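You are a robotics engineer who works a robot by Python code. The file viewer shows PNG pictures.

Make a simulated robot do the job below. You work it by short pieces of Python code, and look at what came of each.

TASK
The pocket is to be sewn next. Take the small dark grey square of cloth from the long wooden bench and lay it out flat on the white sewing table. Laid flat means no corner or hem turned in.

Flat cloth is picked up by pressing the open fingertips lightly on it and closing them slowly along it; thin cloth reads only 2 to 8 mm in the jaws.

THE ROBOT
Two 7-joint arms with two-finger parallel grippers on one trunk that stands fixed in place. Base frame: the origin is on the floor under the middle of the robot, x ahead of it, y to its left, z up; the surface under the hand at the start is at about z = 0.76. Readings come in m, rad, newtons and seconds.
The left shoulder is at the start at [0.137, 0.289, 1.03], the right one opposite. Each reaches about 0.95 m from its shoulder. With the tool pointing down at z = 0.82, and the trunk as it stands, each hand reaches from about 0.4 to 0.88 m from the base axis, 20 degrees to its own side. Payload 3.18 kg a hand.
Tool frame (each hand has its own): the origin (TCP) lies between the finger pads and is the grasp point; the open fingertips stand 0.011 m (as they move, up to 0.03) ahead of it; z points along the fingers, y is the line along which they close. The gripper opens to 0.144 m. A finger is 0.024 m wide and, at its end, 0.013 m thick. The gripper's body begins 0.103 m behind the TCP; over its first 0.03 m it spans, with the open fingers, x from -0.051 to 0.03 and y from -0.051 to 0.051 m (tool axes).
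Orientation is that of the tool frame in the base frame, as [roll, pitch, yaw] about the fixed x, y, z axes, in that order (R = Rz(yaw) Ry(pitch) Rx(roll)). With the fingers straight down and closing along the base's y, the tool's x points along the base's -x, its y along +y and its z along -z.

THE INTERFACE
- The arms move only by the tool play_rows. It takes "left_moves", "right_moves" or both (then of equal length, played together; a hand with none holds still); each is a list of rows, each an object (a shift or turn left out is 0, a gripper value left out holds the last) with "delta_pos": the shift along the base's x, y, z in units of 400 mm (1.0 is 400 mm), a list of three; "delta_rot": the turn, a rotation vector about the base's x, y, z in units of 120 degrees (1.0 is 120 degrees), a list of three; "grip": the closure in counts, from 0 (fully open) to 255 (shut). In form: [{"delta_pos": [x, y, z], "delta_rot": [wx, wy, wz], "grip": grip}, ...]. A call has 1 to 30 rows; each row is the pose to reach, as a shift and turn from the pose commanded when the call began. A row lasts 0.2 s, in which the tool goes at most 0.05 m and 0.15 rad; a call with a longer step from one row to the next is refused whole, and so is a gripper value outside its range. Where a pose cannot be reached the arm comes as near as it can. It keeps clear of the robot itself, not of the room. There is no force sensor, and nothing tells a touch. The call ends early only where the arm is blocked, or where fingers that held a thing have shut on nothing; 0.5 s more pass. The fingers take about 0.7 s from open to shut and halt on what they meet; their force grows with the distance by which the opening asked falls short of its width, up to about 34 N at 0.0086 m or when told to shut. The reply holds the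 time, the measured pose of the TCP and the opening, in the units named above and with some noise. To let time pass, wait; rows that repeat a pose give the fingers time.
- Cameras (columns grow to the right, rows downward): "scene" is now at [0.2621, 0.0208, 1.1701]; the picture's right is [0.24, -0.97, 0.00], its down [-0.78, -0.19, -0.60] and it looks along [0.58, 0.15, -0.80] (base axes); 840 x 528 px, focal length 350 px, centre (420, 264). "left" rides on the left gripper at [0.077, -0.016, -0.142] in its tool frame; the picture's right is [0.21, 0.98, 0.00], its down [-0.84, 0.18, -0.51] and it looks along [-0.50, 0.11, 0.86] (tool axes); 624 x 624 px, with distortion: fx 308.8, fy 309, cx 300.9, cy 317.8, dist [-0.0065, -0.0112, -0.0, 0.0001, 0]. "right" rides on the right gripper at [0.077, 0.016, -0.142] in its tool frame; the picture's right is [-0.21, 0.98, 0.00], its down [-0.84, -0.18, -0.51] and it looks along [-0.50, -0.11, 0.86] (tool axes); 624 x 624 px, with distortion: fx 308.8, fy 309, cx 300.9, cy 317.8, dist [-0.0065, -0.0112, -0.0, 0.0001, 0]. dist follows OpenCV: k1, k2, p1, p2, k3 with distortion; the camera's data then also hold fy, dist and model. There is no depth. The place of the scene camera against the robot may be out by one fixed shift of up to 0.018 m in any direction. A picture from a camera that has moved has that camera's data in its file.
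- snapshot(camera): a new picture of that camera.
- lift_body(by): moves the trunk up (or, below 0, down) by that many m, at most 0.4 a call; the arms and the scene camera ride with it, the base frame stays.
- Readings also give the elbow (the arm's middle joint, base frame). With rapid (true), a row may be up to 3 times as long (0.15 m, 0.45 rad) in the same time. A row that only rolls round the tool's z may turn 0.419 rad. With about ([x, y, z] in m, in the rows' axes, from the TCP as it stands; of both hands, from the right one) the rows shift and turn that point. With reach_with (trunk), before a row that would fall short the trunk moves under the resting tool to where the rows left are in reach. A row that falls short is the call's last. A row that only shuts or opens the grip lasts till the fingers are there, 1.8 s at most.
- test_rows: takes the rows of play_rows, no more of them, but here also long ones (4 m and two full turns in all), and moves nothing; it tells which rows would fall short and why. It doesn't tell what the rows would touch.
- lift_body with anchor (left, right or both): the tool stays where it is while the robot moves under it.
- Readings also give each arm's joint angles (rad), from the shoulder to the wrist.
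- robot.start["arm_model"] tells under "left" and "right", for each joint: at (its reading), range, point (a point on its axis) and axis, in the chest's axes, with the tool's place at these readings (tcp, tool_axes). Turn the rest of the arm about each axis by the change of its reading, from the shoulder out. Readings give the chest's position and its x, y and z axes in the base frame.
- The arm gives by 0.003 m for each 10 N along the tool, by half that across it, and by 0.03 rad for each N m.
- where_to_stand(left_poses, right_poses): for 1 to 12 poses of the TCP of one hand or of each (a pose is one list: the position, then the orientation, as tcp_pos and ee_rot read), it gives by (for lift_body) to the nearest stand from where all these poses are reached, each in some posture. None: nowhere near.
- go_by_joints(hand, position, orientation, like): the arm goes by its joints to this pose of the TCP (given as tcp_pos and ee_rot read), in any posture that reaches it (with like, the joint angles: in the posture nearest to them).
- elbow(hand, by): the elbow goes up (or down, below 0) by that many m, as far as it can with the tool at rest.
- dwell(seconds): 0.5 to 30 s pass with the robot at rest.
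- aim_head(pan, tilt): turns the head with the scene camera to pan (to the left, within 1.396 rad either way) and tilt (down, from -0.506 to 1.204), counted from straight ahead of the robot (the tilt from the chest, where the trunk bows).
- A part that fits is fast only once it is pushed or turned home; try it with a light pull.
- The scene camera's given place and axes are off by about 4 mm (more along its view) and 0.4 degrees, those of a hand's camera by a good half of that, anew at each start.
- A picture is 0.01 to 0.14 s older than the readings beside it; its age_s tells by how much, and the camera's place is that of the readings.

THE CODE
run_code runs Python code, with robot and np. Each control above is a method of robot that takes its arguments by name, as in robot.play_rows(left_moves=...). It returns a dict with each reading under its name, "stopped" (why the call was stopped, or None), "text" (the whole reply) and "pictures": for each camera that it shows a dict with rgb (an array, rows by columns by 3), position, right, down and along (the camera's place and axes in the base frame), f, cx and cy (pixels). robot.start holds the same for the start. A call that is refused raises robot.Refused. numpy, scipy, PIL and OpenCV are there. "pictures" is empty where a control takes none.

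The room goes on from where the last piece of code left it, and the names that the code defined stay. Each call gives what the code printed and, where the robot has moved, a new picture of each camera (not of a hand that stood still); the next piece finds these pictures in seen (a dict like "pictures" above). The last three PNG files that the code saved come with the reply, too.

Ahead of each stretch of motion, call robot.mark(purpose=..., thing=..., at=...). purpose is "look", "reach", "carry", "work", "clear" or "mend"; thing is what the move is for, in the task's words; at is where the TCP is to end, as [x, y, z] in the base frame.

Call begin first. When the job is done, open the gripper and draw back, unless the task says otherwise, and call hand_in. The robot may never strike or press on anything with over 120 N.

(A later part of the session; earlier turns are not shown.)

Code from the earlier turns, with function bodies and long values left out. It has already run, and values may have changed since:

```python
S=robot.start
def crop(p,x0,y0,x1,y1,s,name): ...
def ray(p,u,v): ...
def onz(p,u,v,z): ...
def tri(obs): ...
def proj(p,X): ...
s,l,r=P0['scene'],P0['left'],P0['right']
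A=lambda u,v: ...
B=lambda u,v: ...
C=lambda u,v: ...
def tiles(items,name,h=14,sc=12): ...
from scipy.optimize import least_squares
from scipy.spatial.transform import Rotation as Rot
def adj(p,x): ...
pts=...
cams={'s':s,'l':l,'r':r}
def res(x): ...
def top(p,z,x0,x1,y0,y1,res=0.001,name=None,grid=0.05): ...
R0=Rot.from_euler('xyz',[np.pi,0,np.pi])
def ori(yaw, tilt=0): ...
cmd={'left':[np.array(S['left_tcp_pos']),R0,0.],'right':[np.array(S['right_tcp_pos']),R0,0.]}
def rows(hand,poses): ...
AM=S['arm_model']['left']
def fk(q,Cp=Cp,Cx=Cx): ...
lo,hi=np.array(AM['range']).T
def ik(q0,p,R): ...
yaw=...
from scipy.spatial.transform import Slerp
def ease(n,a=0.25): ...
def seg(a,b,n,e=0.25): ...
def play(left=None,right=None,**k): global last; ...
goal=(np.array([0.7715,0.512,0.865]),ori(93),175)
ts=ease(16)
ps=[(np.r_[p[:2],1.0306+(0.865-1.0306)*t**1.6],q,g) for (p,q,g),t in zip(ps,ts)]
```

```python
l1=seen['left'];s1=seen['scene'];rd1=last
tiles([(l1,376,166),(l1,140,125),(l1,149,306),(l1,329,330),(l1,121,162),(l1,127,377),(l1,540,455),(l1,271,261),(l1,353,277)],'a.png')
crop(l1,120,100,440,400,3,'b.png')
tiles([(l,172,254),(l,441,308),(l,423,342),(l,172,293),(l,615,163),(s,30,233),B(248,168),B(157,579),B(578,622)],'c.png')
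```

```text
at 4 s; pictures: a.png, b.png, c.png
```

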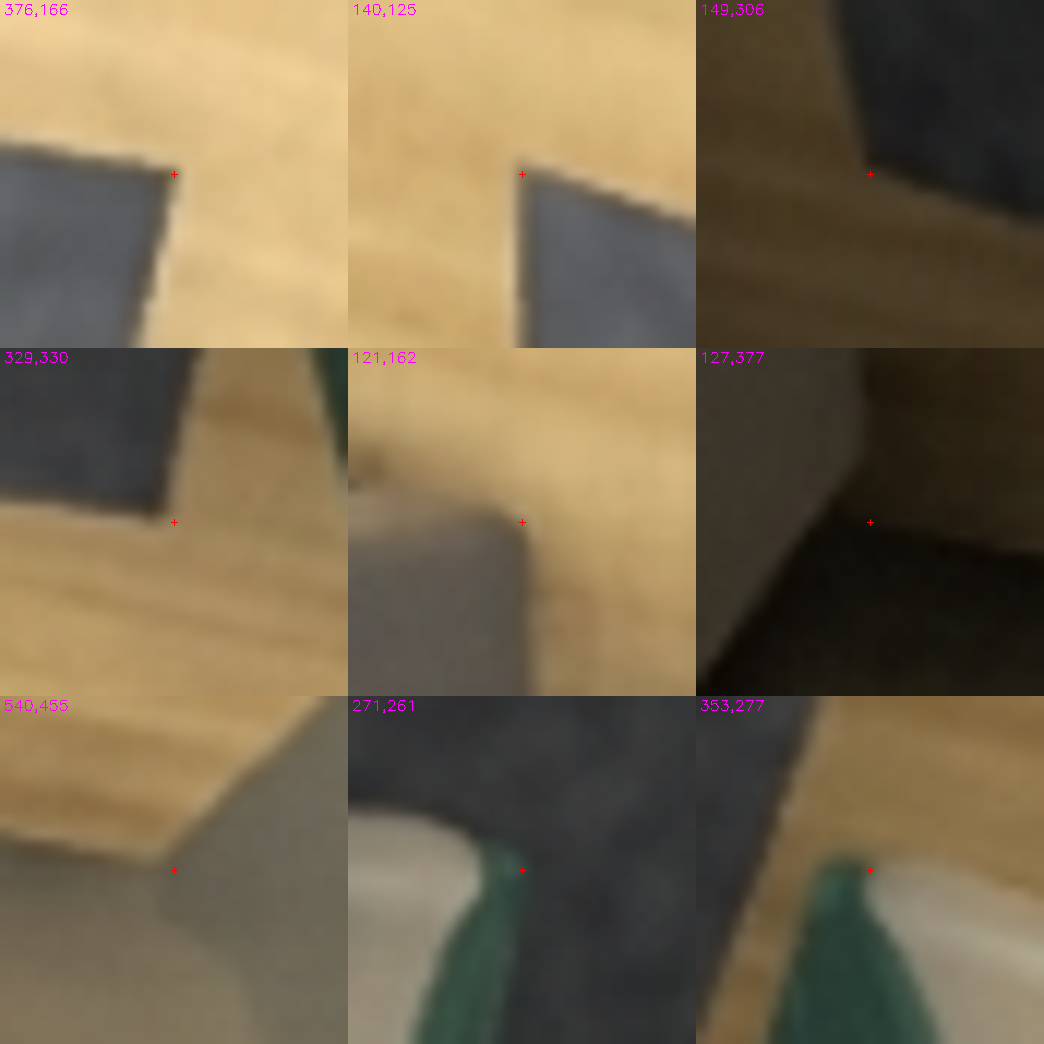

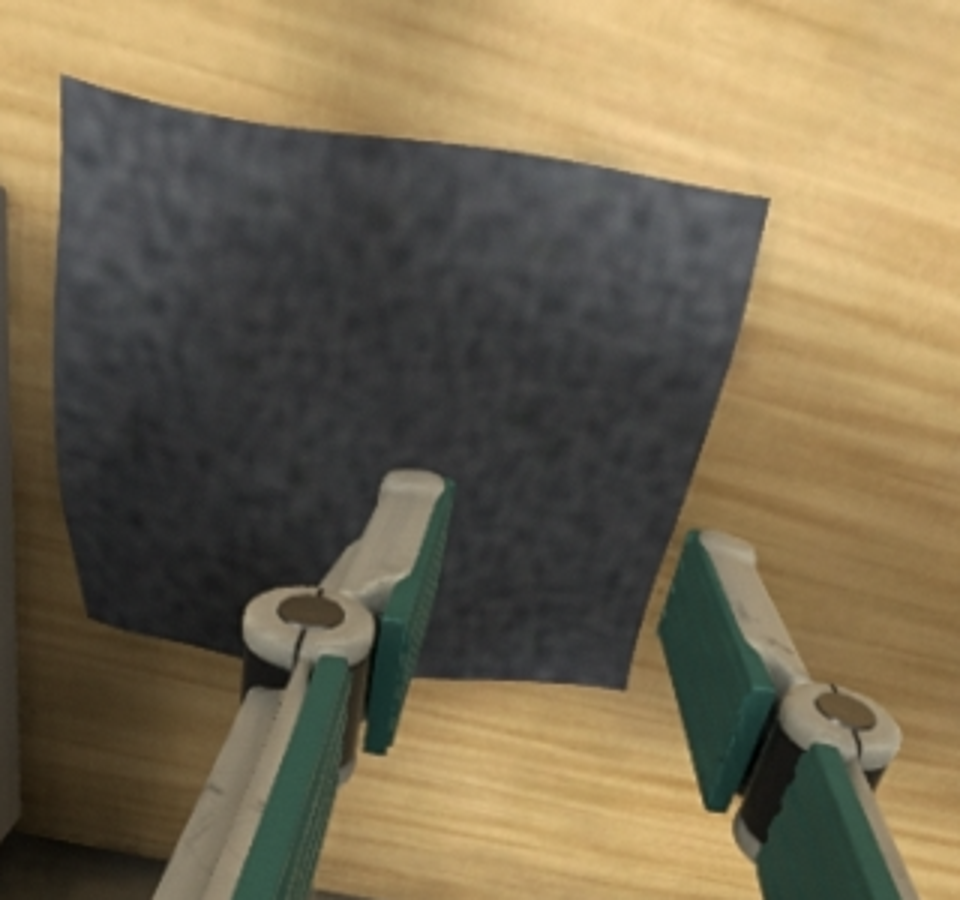

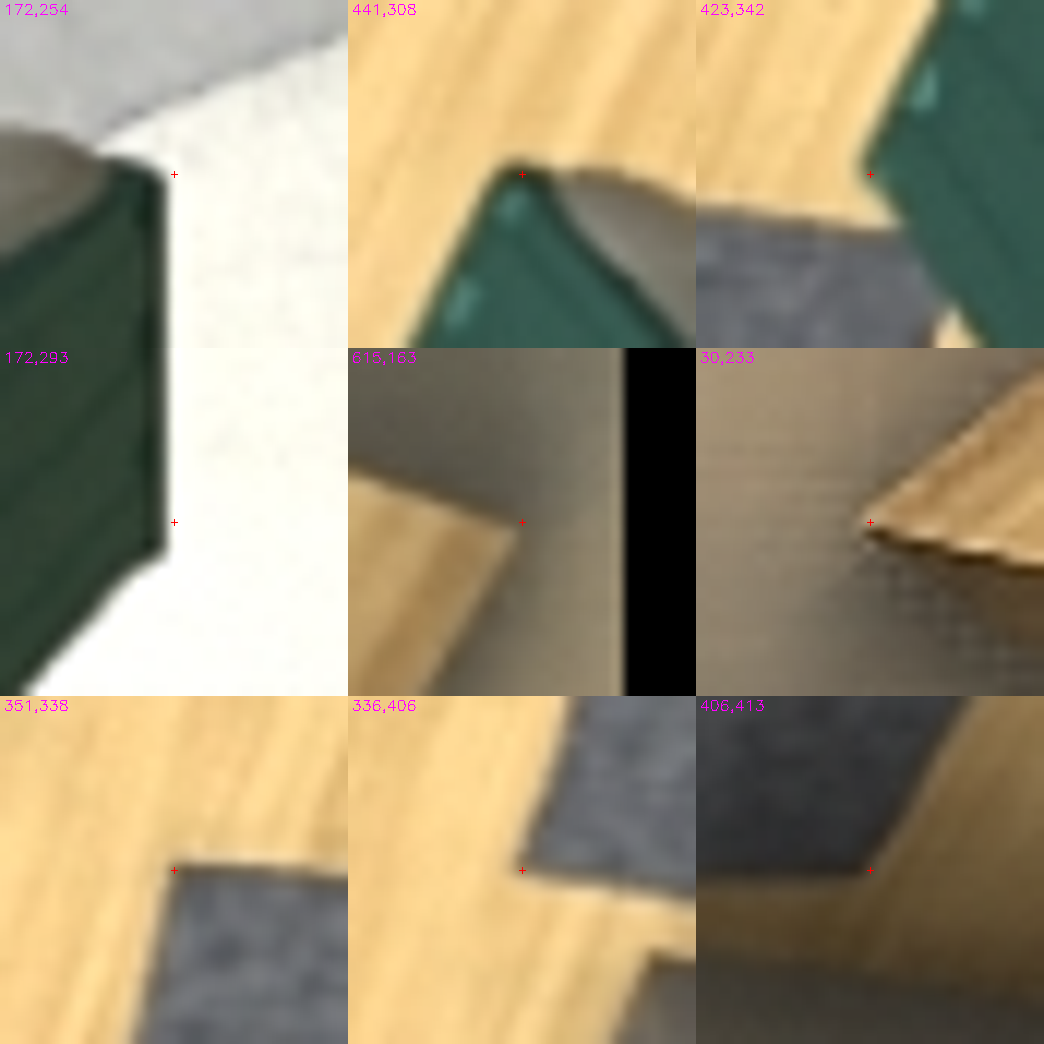

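```python
def adjc(p,x):
    M=np.stack([p['right'],p['down'],p['along']],1)
    return adj(p,np.r_[M@x[:3],M@x[3:6]])
pts['c1'][1].update(m=(376.5,165.5),l=(351,337.2));pts['c2'][1]['m']=(139.7,124.2);pts['c3'][1].update(m=(148.8,305.4),l=(405.8,413.5))
pts['c4']=('C',{'s':A(150,441)[1:],'m':(328.2,329.8)})
pts['box1'][1]['m']=(121.3,161.3);pts['bc'][1].update(m=(538.6,454.5),l=(615,163.7),s=(28.6,233.3))
def tool(rd,h='left'): return np.array(rd[h+'_tcp_pos']),Rot.from_euler('xyz',rd[h+'_ee_rot'])
def res(x):
    cs={'s':adj(s,x[:6]),'l':adj(adjc(l,x[6:12]),x[24:30]),'r':adjc(r,x[12:18]),'m':adj(adjc(l1,x[6:12]),x[30:36])}
    out=list(x[:3]/0.01)+list(x[3:6]/0.005)+list(x[6:9]/0.002)+list(x[9:12]/0.003)+list(x[12:15]/0.002)+list(x[15:18]/0.003)
    out+=list(x[24:36]/np.tile([.0003]*3+[.001]*3,2))
    zT,zB,zC,t0,t1,w=x[18:24];X=x[36:].reshape(-1,3)
    out+=[(zC-zB-.0015)/.001,(t0-.011)/.001,(w-.012)/.001]
    for (pl,o),Xi in zip(pts.values(),X):
        for c,uv in o.items(): out+=list((proj(cs[c],Xi)[0]-uv)/0.6)
        if pl: out.append((Xi[2]-{'T':zT,'B':zB,'C':zC}[pl])/0.0007)
    for rd,c,tz,obs in((S,l,t0,[(1,-1,171.4,253.8),(-1,-1,171.4,296),(1,1,439.3,307),(-1,1,421.8,341.5)]),(rd1,l1,t1,[(1,-1,271.5,259.3),(1,1,349.3,275.6),(-1,1,338.5,308.5)])):
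        p,R=tool(rd);g=rd['left_finger_gap']/2
        for a,b,u,v in obs: out+=list((proj(adjc(c,x[6:12]),p+R.apply([a*w,b*g,tz]))[0]-(u,v))/1.5)
    return np.array(out)
cams['m']=l1
X0=np.array([tri([(cams[c],*uv) for c,uv in o.items()])[0] for _,o in pts.values()])
sol=least_squares(res,np.r_[np.zeros(18),.76,.78,.782,.011,.028,.012,np.zeros(12),X0.ravel()])
x=sol.x;sd=np.sqrt(np.diag(np.linalg.inv(sol.jac.T@sol.jac)))
print(sol.cost,x[:18].reshape(3,6).round(4),x[18:24].round(4),sd[18:24].round(4),(sol.fun[-14:]*1.5).round(1))
for n,Xi in zip(pts,x[36:].reshape(-1,3)):print(n,Xi.round(4))
adjS,adjL,adjR=x[:6].copy(),x[6:12].copy(),x[12:18].copy();zT,zB,zC=x[18:21]
top(adjc(l1,adjL),zC,0.68,0.93,0.40,0.63,res=0.0003,name='b.png',grid=0.02);
```

```text
12.551932688233283 [[-0.005   0.0072 -0.0009  0.0003  0.0016 -0.0025]
 [-0.0032 -0.      0.0038 -0.0021 -0.003  -0.0013]
 [ 0.0006  0.0004  0.0007  0.0009 -0.0014  0.    ]] [0.7596 0.7854 0.7864 0.0101 0.0278 0.0118] [0.0019 0.0015 0.0016 0.0009 0.0017 0.0003] [ 0.7  0.4  0.6 -0.7 -0.9  0.2 -0.6 -0.1 -0.2 -0.3 -0.1 -0.8 -0.2  1. ]
tnl [0.4284 0.2334 0.7597]
dot [ 0.6678 -0.0117  0.7595]
tnr [ 0.4279 -0.2109  0.7596]
tip [0.4745 0.2257 0.7629]
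tip2 [0.6241 0.2369 0.7627]
ball [0.9254 0.2622 0.8031]
bn [0.4508 0.2542 0.7852]
c1 [0.7433 0.4406 0.7864]
c2 [0.89   0.4564 0.7861]
c3 [0.8818 0.5835 0.786 ]
box1 [0.9016 0.4804 0.7856]
box2 [0.9024 0.6614 0.7854]
bc [0.4515 0.6676 0.7855]
c4 [0.7354 0.5676 0.7866]
at 4 s; pictures: b.png
```

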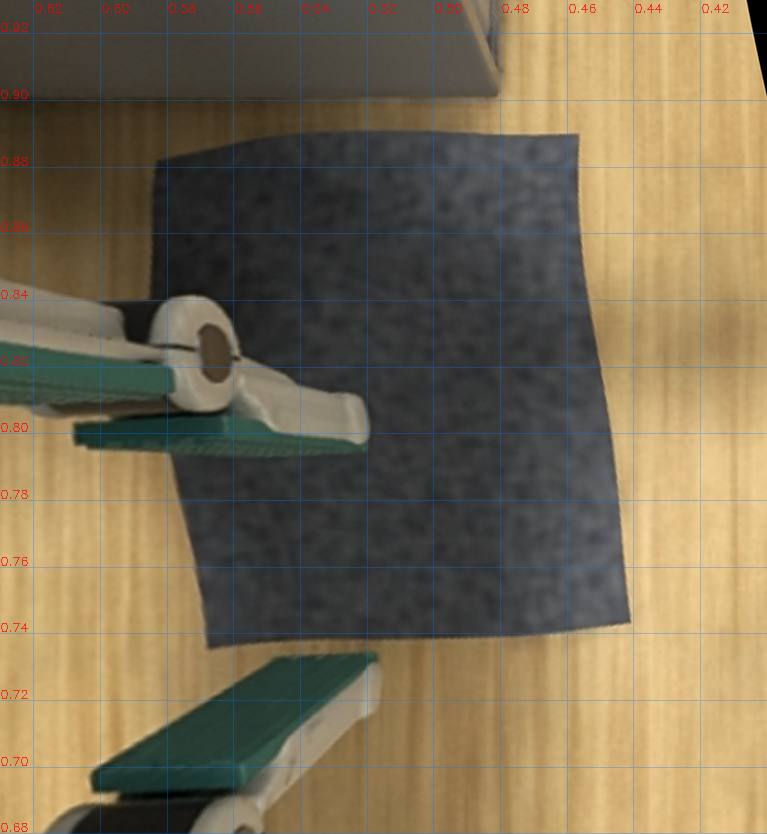

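```python
goal=(np.array([0.7710,0.511,0.8132]),ori(93),175)
play(seg(cmd['left'],goal,6,0.4));
crop(seen['left'],120,100,440,400,3,'b.png');crop(seen['scene'],180,60,340,160,6,'a.png')
```

```text
None
time_s: 5.4
left_tcp_pos: [0.7696, 0.5126, 0.8173]
left_ee_rot: [3.142, 0.001, -1.519]
left_finger_gap: 0.0459
left_joint angles: [2.236, 0.681, -2.019, 0.775, 2.473, -1.798, 2.225]
left_elbow: [0.4308, 0.4977, 1.086]
right_tcp_pos: [0.5225, -0.0812, 1.0467]
right_ee_rot: [-3.141, 0.002, 3.14]
right_finger_gap: 0.1439
right_joint angles: [2.684, 0.38, -1.662, 1.684, -1.618, 2.047, -2.524]
right_elbow: [0.4132, -0.3938, 1.246]
left joints allow a turn about the tool's z of: [5.411, -0.873]
trunk travel left (down, up): [-0.117, 0.252]
chest position: [0.1194, 0.0, 1.0382]
chest axes: [[0.9058, 0.0001, -0.4237], [0.0, 1.0, 0.0002], [0.4237, -0.0002, 0.9058]]
head pan, tilt: [0.246, 0.929]
cmd [0.771  0.511  0.8132]
at 5 s; pictures: scene, left, b.png, a.png
```

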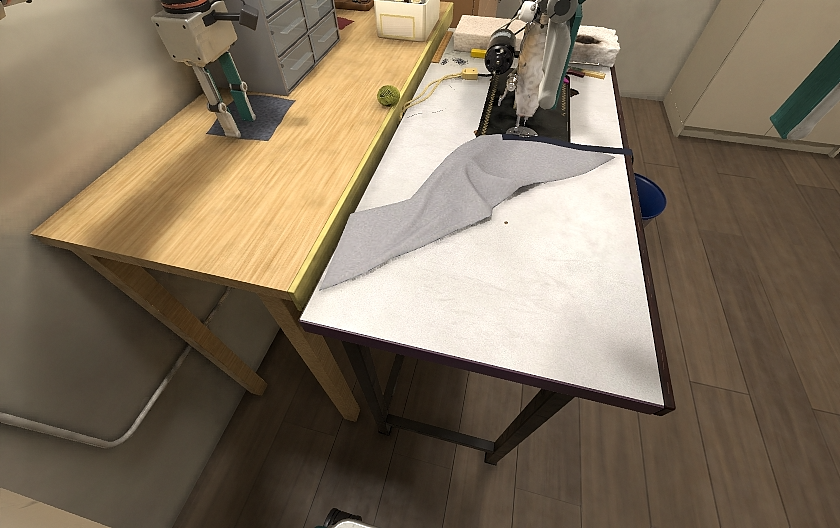

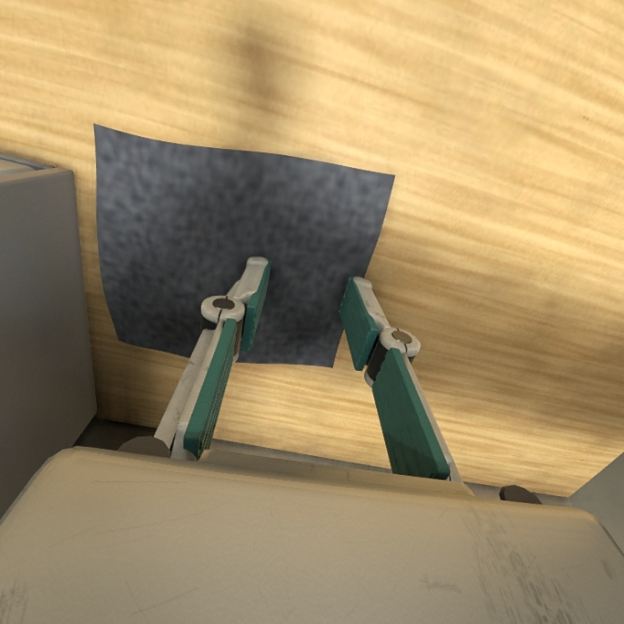

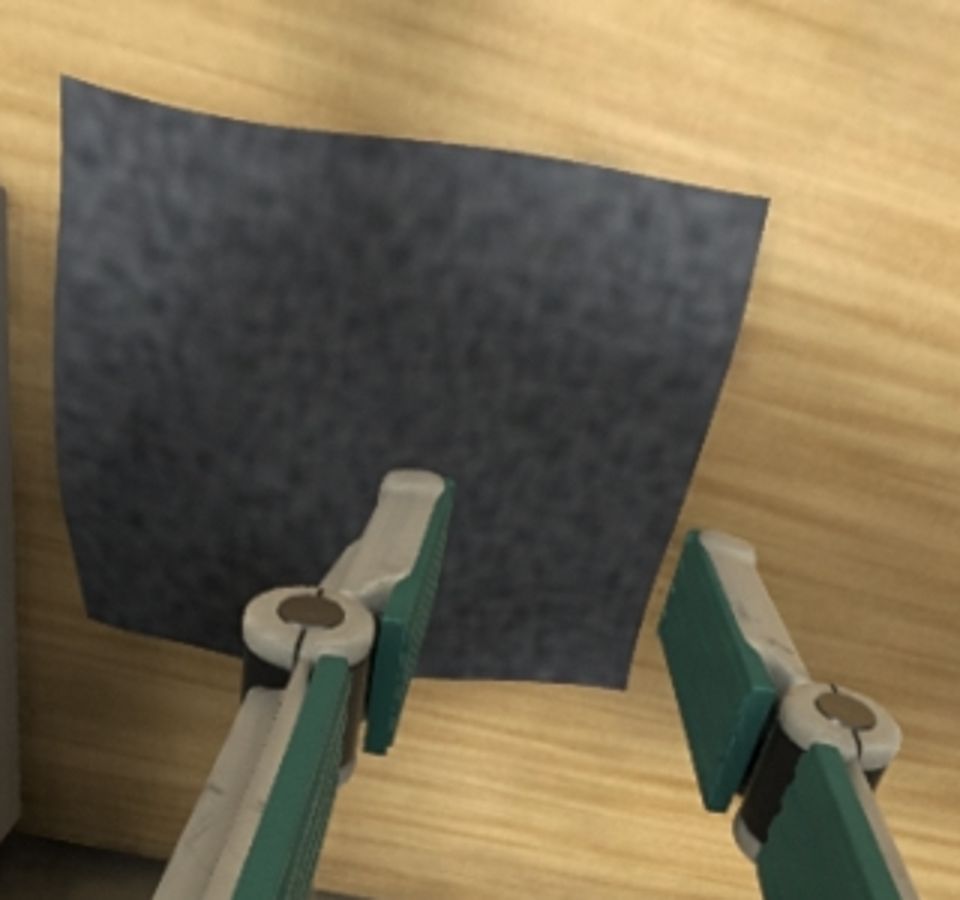

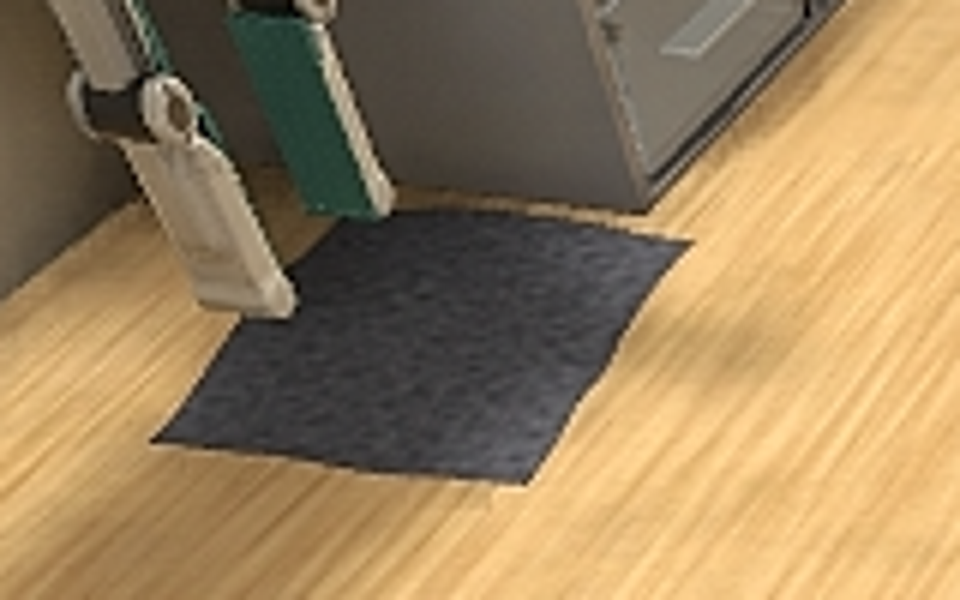

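```python
l_touch=seen['left'];rd_touch=last
goal=(np.array([0.7710,0.511,0.8155]),ori(93),255)
ps=seg(cmd['left'],goal,10,0)
play(ps+[ps[-1]]);
def snap(c):
    return robot.snapshot(camera=c)['pictures'][c]
crop(snap('left'),90,90,450,400,3,'b.png');crop(snap('scene'),180,60,340,160,6,'a.png')
```

```text
None
time_s: 32.5
left_tcp_pos: [0.7682, 0.5104, 0.8159]
left_ee_rot: [-3.14, 0.0, -1.513]
left_finger_gap: 0.0017
left_joint angles: [2.239, 0.688, -2.018, 0.792, 2.466, -1.791, 2.236]
left_elbow: [0.4295, 0.5, 1.0839]
right_tcp_pos: [0.5233, -0.0799, 1.0457]
right_ee_rot: [-3.141, 0.0, 3.14]
right_finger_gap: 0.1435
right_joint angles: [2.684, 0.38, -1.662, 1.684, -1.618, 2.047, -2.524]
right_elbow: [0.4132, -0.3938, 1.246]
left joints allow a turn about the tool's z of: [5.411, -0.873]
trunk travel left (down, up): [-0.117, 0.252]
chest position: [0.12, -0.0003, 1.0372]
chest axes: [[0.9049, 0.0, -0.4256], [0.0, 1.0, 0.0], [0.4256, 0.0, 0.9049]]
head pan, tilt: [0.246, 0.929]
cmd [0.771  0.511  0.8155]
at 33 s; pictures: scene, left, b.png, a.png
```

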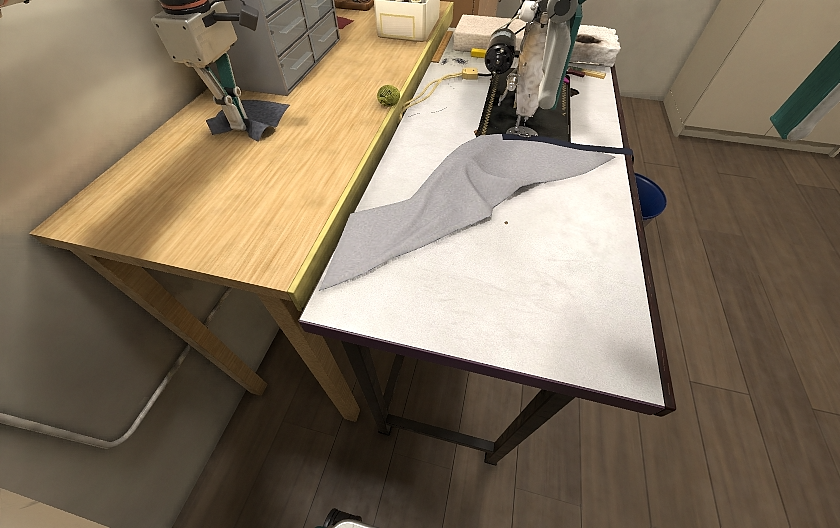

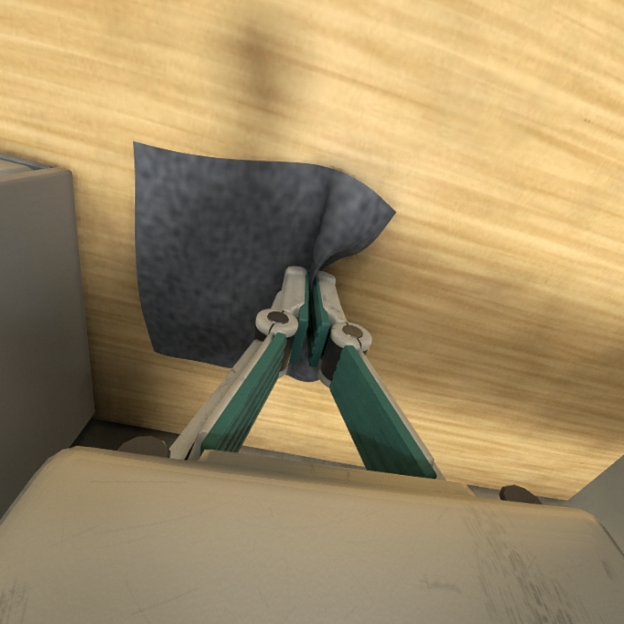

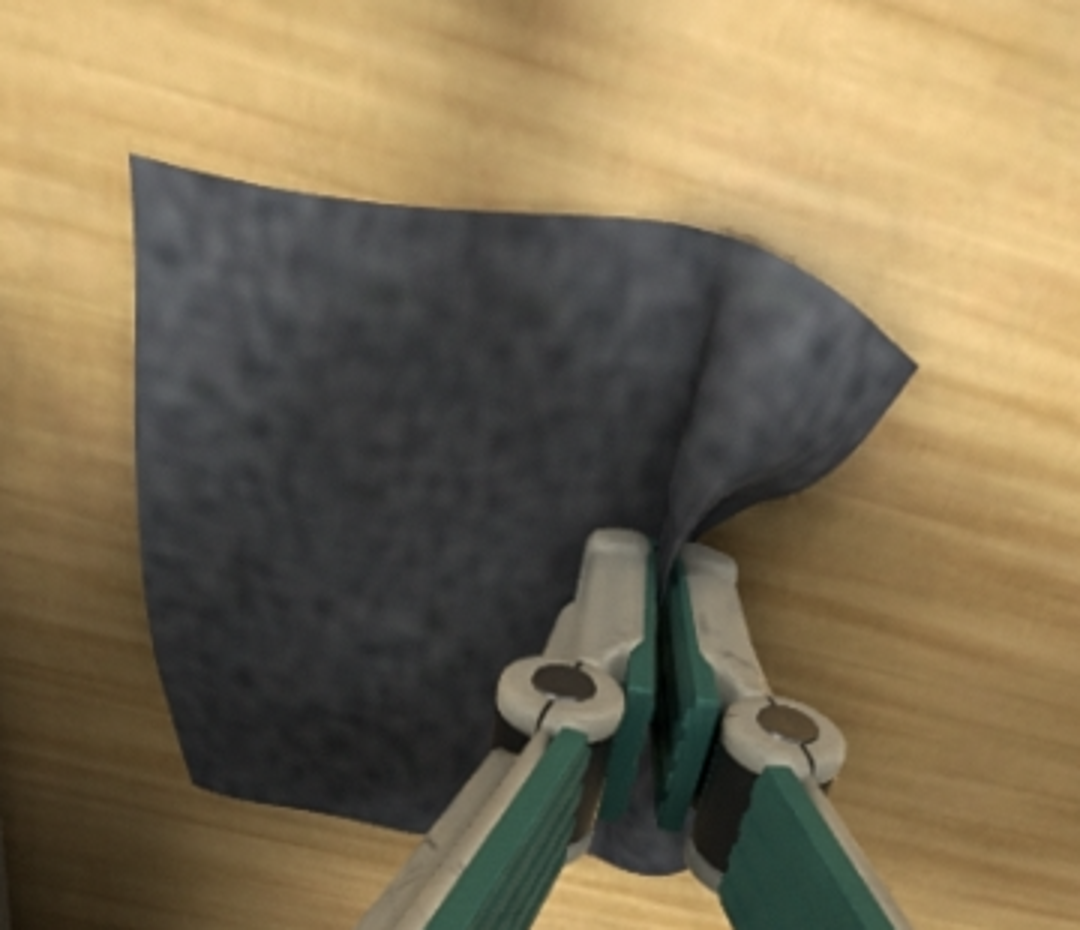

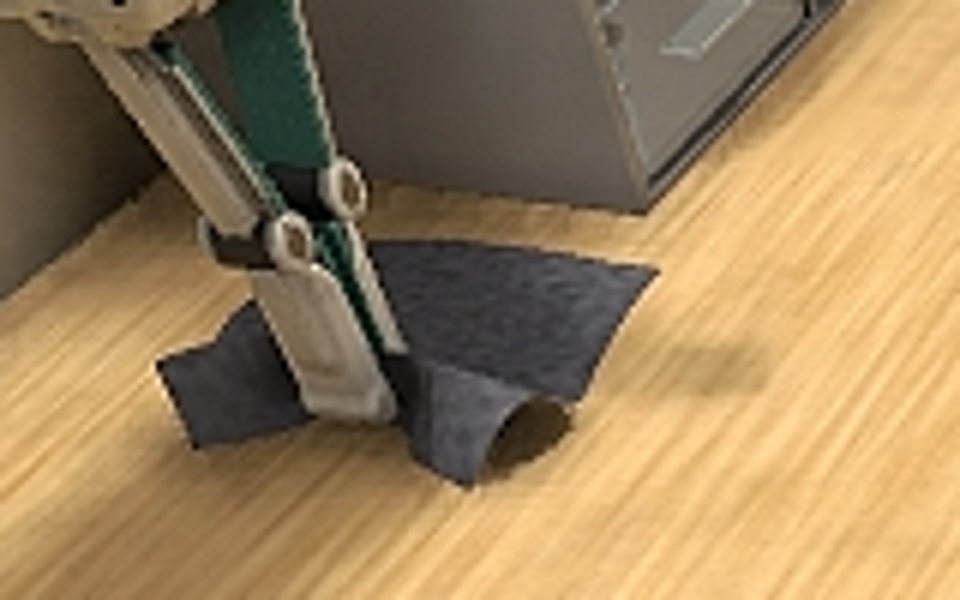

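```python
def bez(P,a,b,n,e=0.25):
    from math import comb
    P=np.array(P,float);k=len(P)-1;sl=Slerp([0,1],Rot.concatenate([a[0],b[0]]))
    return [(sum(comb(k,i)*t**i*(1-t)**(k-i)*P[i] for i in range(k+1)),sl(min(1.,t)),a[1]+(b[1]-a[1])*t) for t in ease(n,e)]
robot.mark(purpose='carry',thing='small dark grey square of cloth',at=[0.54,-0.04,0.795])
p=cmd['left'][0]
ps=bez([p,p+[0,0,0.08],[0.755,0.48,0.97],[0.715,0.41,0.975]],(ori(93),255),(ori(93),255),12)
ps=[(a,ori(93-15*t**2.5),g) for (a,_,g),t in zip(ps,ease(12))]
play(ps);
```

```text
None
time_s: 35.6
left_tcp_pos: [0.7133, 0.41, 0.9745]
left_ee_rot: [3.14, -0.002, -1.78]
left_finger_gap: 0.0017
left_joint angles: [2.564, 0.712, -1.995, 1.152, 2.679, -2.098, 2.452]
left_elbow: [0.3942, 0.5049, 1.1702]
right_tcp_pos: [0.5232, -0.08, 1.0458]
right_ee_rot: [-3.141, 0.0, 3.14]
right_finger_gap: 0.1435
right_joint angles: [2.688, 0.38, -1.66, 1.684, -1.618, 2.049, -2.524]
right_elbow: [0.4132, -0.3938, 1.246]
left joints allow a turn about the tool's z of: [5.934, -0.698]
trunk travel left (down, up): [-0.117, 0.252]
chest position: [0.1193, 0.0009, 1.0375]
chest axes: [[0.904, -0.0001, -0.4276], [0.0, 1.0, 0.0], [0.4276, 0.0, 0.904]]
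head pan, tilt: [0.246, 0.929]
cmd [0.715 0.41  0.975]
at 36 s; pictures: scene, left
```

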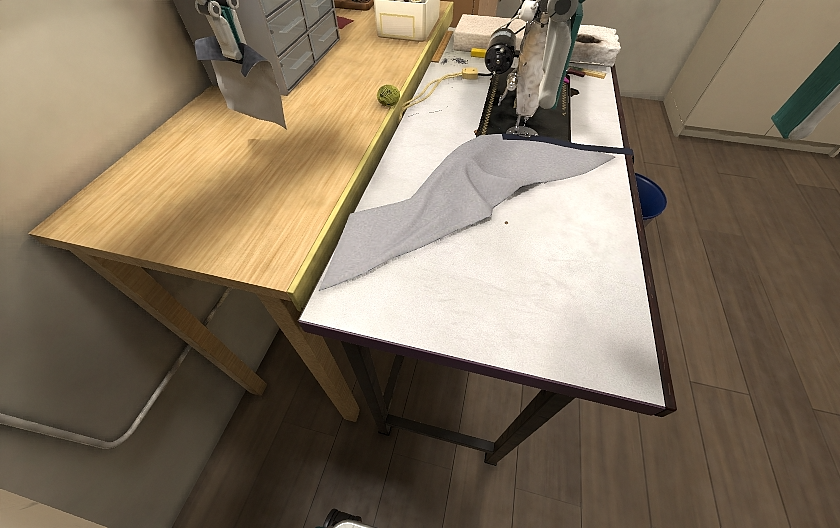

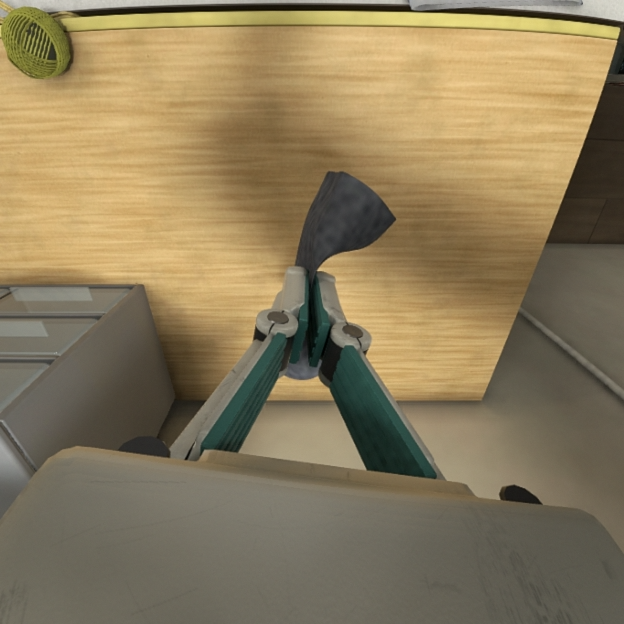

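```python
sh,lh=seen['scene'],seen['left']
crop(sh,170,0,330,150,6,'a.png');crop(lh,240,150,420,400,4,'b.png')
p,R=tool(last)
sa,la=adj(sh,adjS),adjc(lh,adjL)
def onplane(c,u,v,p0,n):
    o,d=ray(c,u,v);return o+d*((p0-o)@n)/(d@n)
for uv in [(286.5,129),(229,108)]:
    X=onplane(sa,*uv,p,R.apply([0,1,0]));print(X.round(3),R.inv().apply(X-p).round(3),proj(la,X))
X=tri([(sa,245,77),(la,396,219)]);print(X,R.inv().apply(X[0]-p))
for rp,ry in [([0.52,-0.38,0.98],0),([0.52,-0.38,1.0],-20),([0.52,-0.38,1.02],-35),([0.56,-0.38,0.99],0),([0.52,-0.38,0.98],25)]:
    W=[([0.66,0.28,0.975],60),([0.60,0.1,0.97],30),([0.545,-0.13,0.93],0),([0.545,-0.03,0.79],0)]
    print(rp,ry,robot.test_rows(left_moves=rows('left',[(a,ori(y),255) for a,y in W]),right_moves=rows('right',[(rp,ori(ry),0)]*4))['text'])
```

```text
[0.703 0.36  0.846] [ 0.051 -0.     0.128] [[319.66620265 177.29505758]]
[0.727 0.476 0.853] [-0.068 -0.     0.122] [[291.05054304 309.1387168 ]]
(array([0.6662, 0.3705, 0.9436]), [0.0005, 0.0005]) [0.04835864 0.03782025 0.03105705]
[0.52, -0.38, 0.98] 0 right hand would fall short: row 1, 2, 3, 4 (row 1: joint 1, 7 at its end (1 is at the shoulder); short by 0.012 m and 0.0 rad; another posture of the arm reaches the last pose; with reach_with the robot looks for a place from which the rows are in reach)
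[0.52, -0.38, 1.0] -20 every row is in reach
[0.52, -0.38, 1.02] -35 every row is in reach
[0.56, -0.38, 0.99] 0 right hand would fall short: row 1, 2, 3, 4 (row 1: joint 1, 7 at its end (1 is at the shoulder); short by 0.034 m and 0.0 rad; another posture of the arm reaches the last pose; with reach_with the robot looks for a place from which the rows are in reach)
[0.52, -0.38, 0.98] 25 right hand would fall short: row 1, 2, 3, 4 (row 1: joint 1, 7 at its end (1 is at the shoulder); short by 0.122 m and 0.175 rad; another posture of the arm reaches the last pose; with reach_with the robot looks for a place from which the rows are in reach)
at 36 s; pictures: scene, a.png, b.png
```

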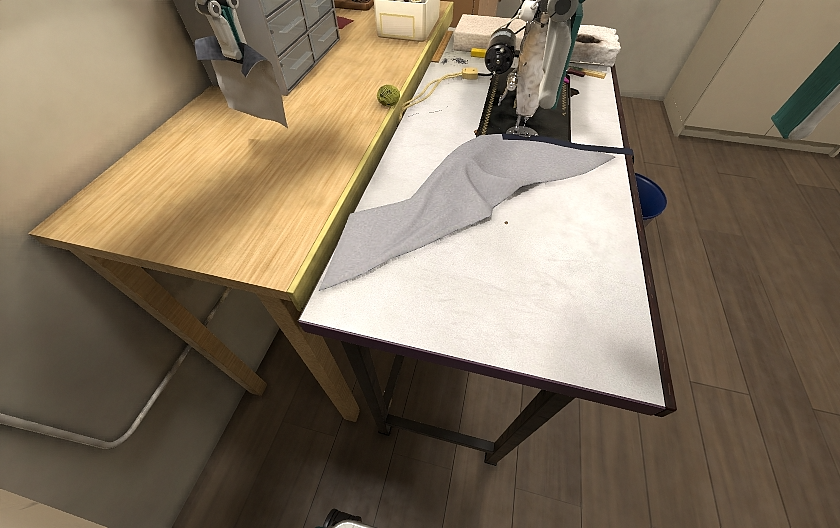

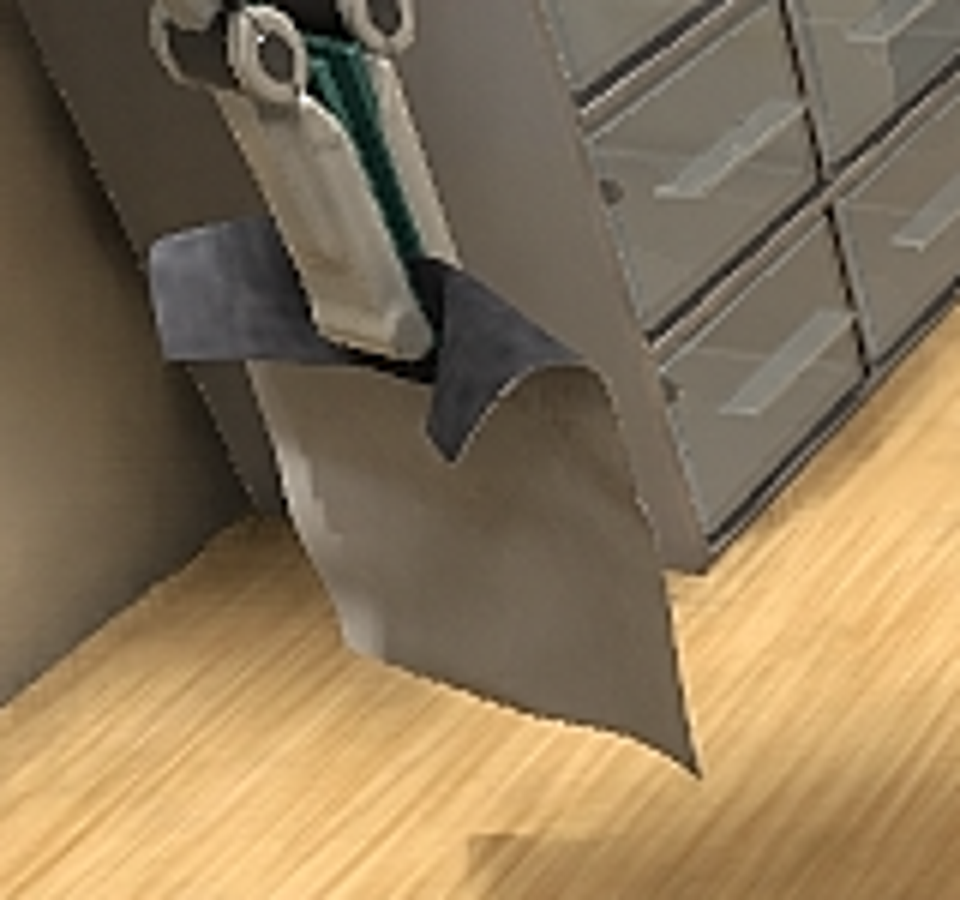

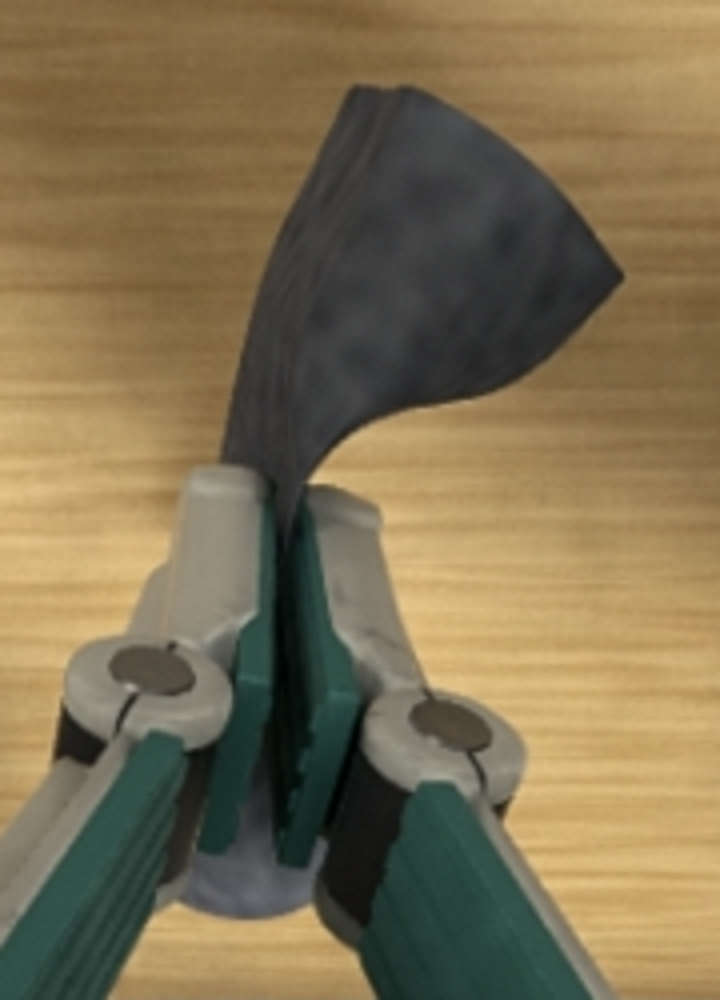

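```python
p=cmd['left'][0]
n=20
L=bez([p,[0.64,0.24,0.98],[0.535,-0.13,0.985],[0.535,-0.165,0.91]],(cmd['left'][1],255),(ori(0),255),n)
Rr=seg(cmd['right'],(np.array([0.51,-0.40,1.01]),ori(-30),0),12);Rr+= [Rr[-1]]*(n-12)
t=robot.test_rows(left_moves=rows('left',L),right_moves=rows('right',Rr))['text'];print(t)
if 'every row' in t:
    robot.mark(purpose='carry',thing='small dark grey square of cloth',at=[0.535,-0.045,0.795])
    play(L,Rr)
```

```text
left hand would fall short: row 16, 17, 18, 19, 20 (row 16: the arm would meet the robot's body; short by 0.011 m and 0.035 rad; the last pose is in reach with the trunk moved by 0.1 m; with reach_with the robot looks for a place from which the rows are in reach)
at 36 s; pictures: scene
```

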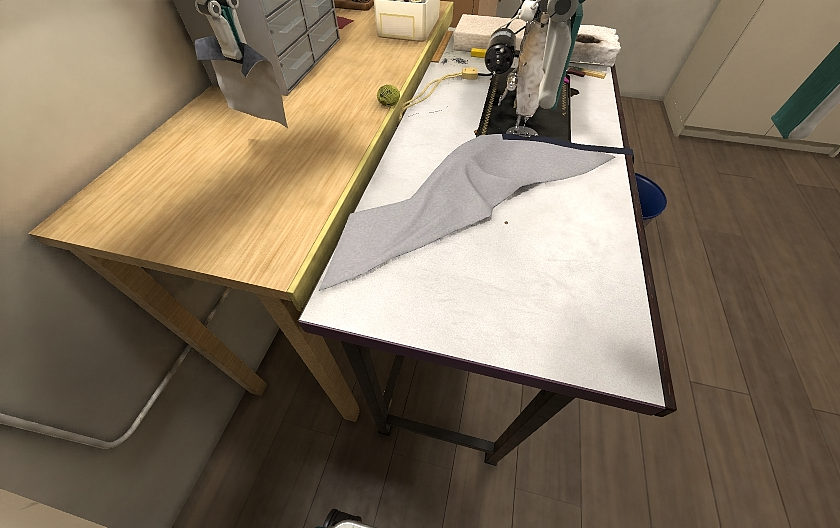

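```python
L=bez([p,[0.65,0.24,0.98],[0.545,-0.12,0.975],[0.54,-0.16,0.905]],(cmd['left'][1],255),(ori(0,18),255),n)
endp=(np.array([0.54,-0.04,0.79]),ori(0,0),255)
t=robot.test_rows(left_moves=rows('left',L+seg(L[-1],endp,6)),right_moves=rows('right',Rr+[Rr[-1]]*6))['text'];print(t)
if 'every row' in t:
    robot.mark(purpose='carry',thing='small dark grey square of cloth',at=[0.54,-0.04,0.79])
    play(L,Rr)
```

```text
every row is in reach
Traceback (most recent call last):
  File "code15", line 7, in <module>
    play(L,Rr)
    ~~~~^^^^^^
  File "code7", line 14, in play
    last=robot.play_rows(**k)
Refused: row 8 steps farther than a row can; nothing moved
at 36 s; pictures: scene
```

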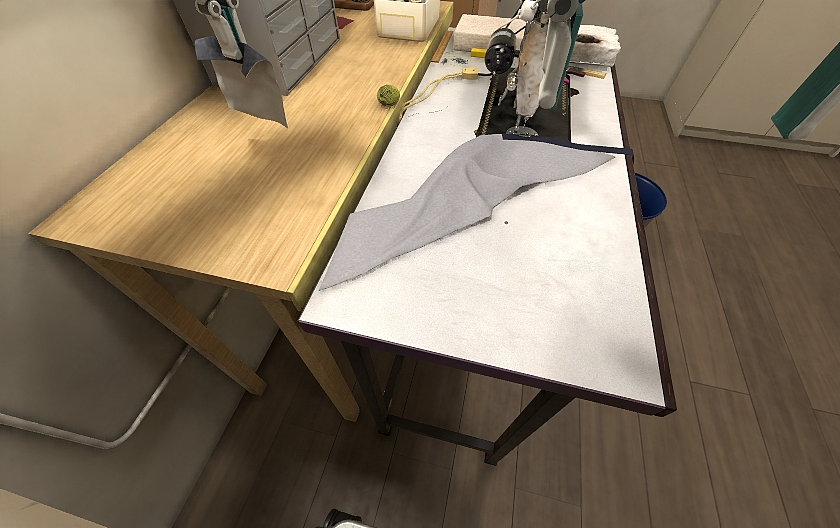

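```python
n=22
L=bez([p,[0.65,0.22,0.98],[0.545,-0.10,0.975],[0.54,-0.16,0.905]],(cmd['left'][1],255),(ori(0,18),255),n,0.2)
Rr=seg(cmd['right'],(np.array([0.51,-0.40,1.01]),ori(-30),0),13);Rr+= [Rr[-1]]*(n-13)
print(np.linalg.norm(np.diff([a[0] for a in L],axis=0),axis=1).max())
t=robot.test_rows(left_moves=rows('left',L),right_moves=rows('right',Rr))['text'];print(t)
if 'every row' in t:
    play(L,Rr)
```

```text
0.04178563021586831
every row is in reach
None
time_s: 41.2
left_tcp_pos: [0.5394, -0.1603, 0.9048]
left_ee_rot: [-2.829, 0.001, -3.14]
left_finger_gap: 0.0017
left_joint angles: [2.26, -0.019, -1.545, 1.485, 2.292, -1.548, 1.967]
left_elbow: [0.4876, 0.2495, 1.1217]
right_tcp_pos: [0.509, -0.3994, 1.011]
right_ee_rot: [-3.141, 0.001, 2.616]
right_finger_gap: 0.1435
right_joint angles: [2.801, 1.147, -1.862, 1.925, -2.012, 2.379, -2.71]
right_elbow: [0.2676, -0.6055, 1.1487]
left joints allow a turn about the tool's z of: [4.538, -1.396]
right joints allow a turn about the tool's z of: [5.934, -0.349]
trunk travel left (down, up): [-0.117, 0.252]
chest position: [0.1192, 0.0, 1.0393]
chest axes: [[0.9061, 0.0, -0.4231], [0.0, 1.0, 0.0], [0.4231, 0.0, 0.9061]]
head pan, tilt: [0.246, 0.929]
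cmd [ 0.54  -0.16   0.905]
at 41 s; pictures: scene, right, left
```

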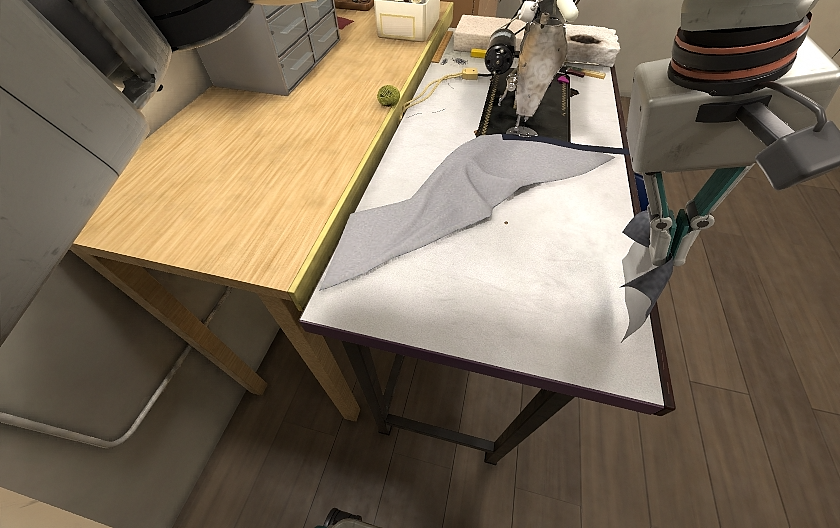

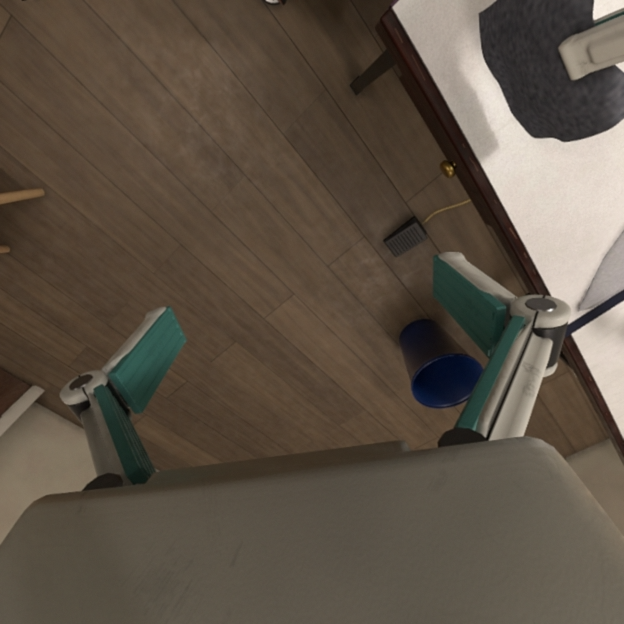

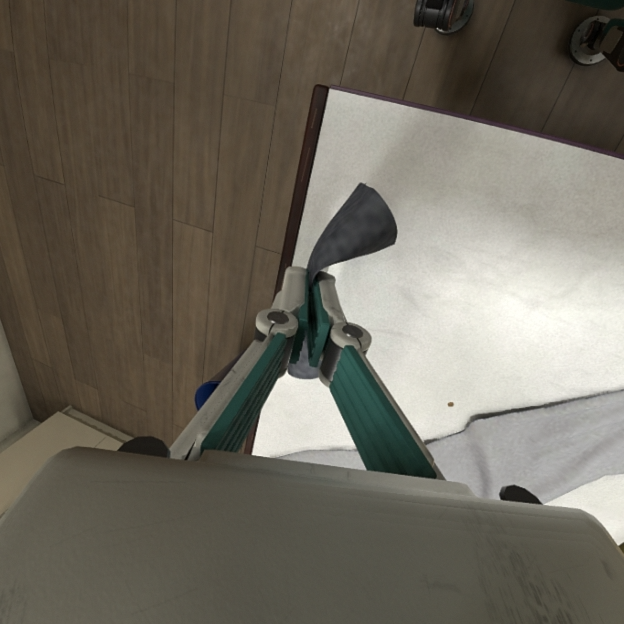

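```python
sh,lh,rh=seen['scene'],seen['left'],seen['right']
crop(sh,570,190,730,370,5.5,'a.png');crop(rh,444,0,624,180,5,'b.png');crop(lh,260,160,420,400,4,'c.png')
sa,la,ra=adj(sh,adjS),adjc(lh,adjL),adjc(rh,adjR)
print('near top corner',tri([(sa,622,286),(la,394.5,245)]))
print('dot',tri([(la,450.5,404),(adjc(r,adjR),364.1,291.5),(adjc(l,adjL),35.1,219.4)]))
print('tnr',tri([(la,329,88),(adjc(r,adjR),180.5,148.5),(ra,392,7)]))
for xx in (0.48,0.49,0.5):
    X=onplane(sa,621.5,342,np.array([xx,0,0]),np.array([1,0,0]));print(X.round(3),proj(ra,X),proj(la,X))
```

```text
near top corner (array([ 0.5043, -0.1292,  0.8604]), [0.0007, 0.0007])
dot (array([ 0.6683, -0.0124,  0.758 ]), [0.0002, 0.0004, 0.0002])
tnr (array([ 0.4284, -0.2121,  0.7583]), [0.0009, 0.0009, 0.0008])
[ 0.48  -0.159  0.787] [[482.6524424    1.83424656]] [[370.80069769 178.74351654]]
[ 0.49  -0.168  0.77 ] [[470.97678597  25.76683381]] [[359.20680754 188.18997283]]
[ 0.5   -0.176  0.753] [[460.51904688  47.11364758]] [[349.38990615 196.19450432]]
at 41 s; pictures: a.png, b.png, c.png
```

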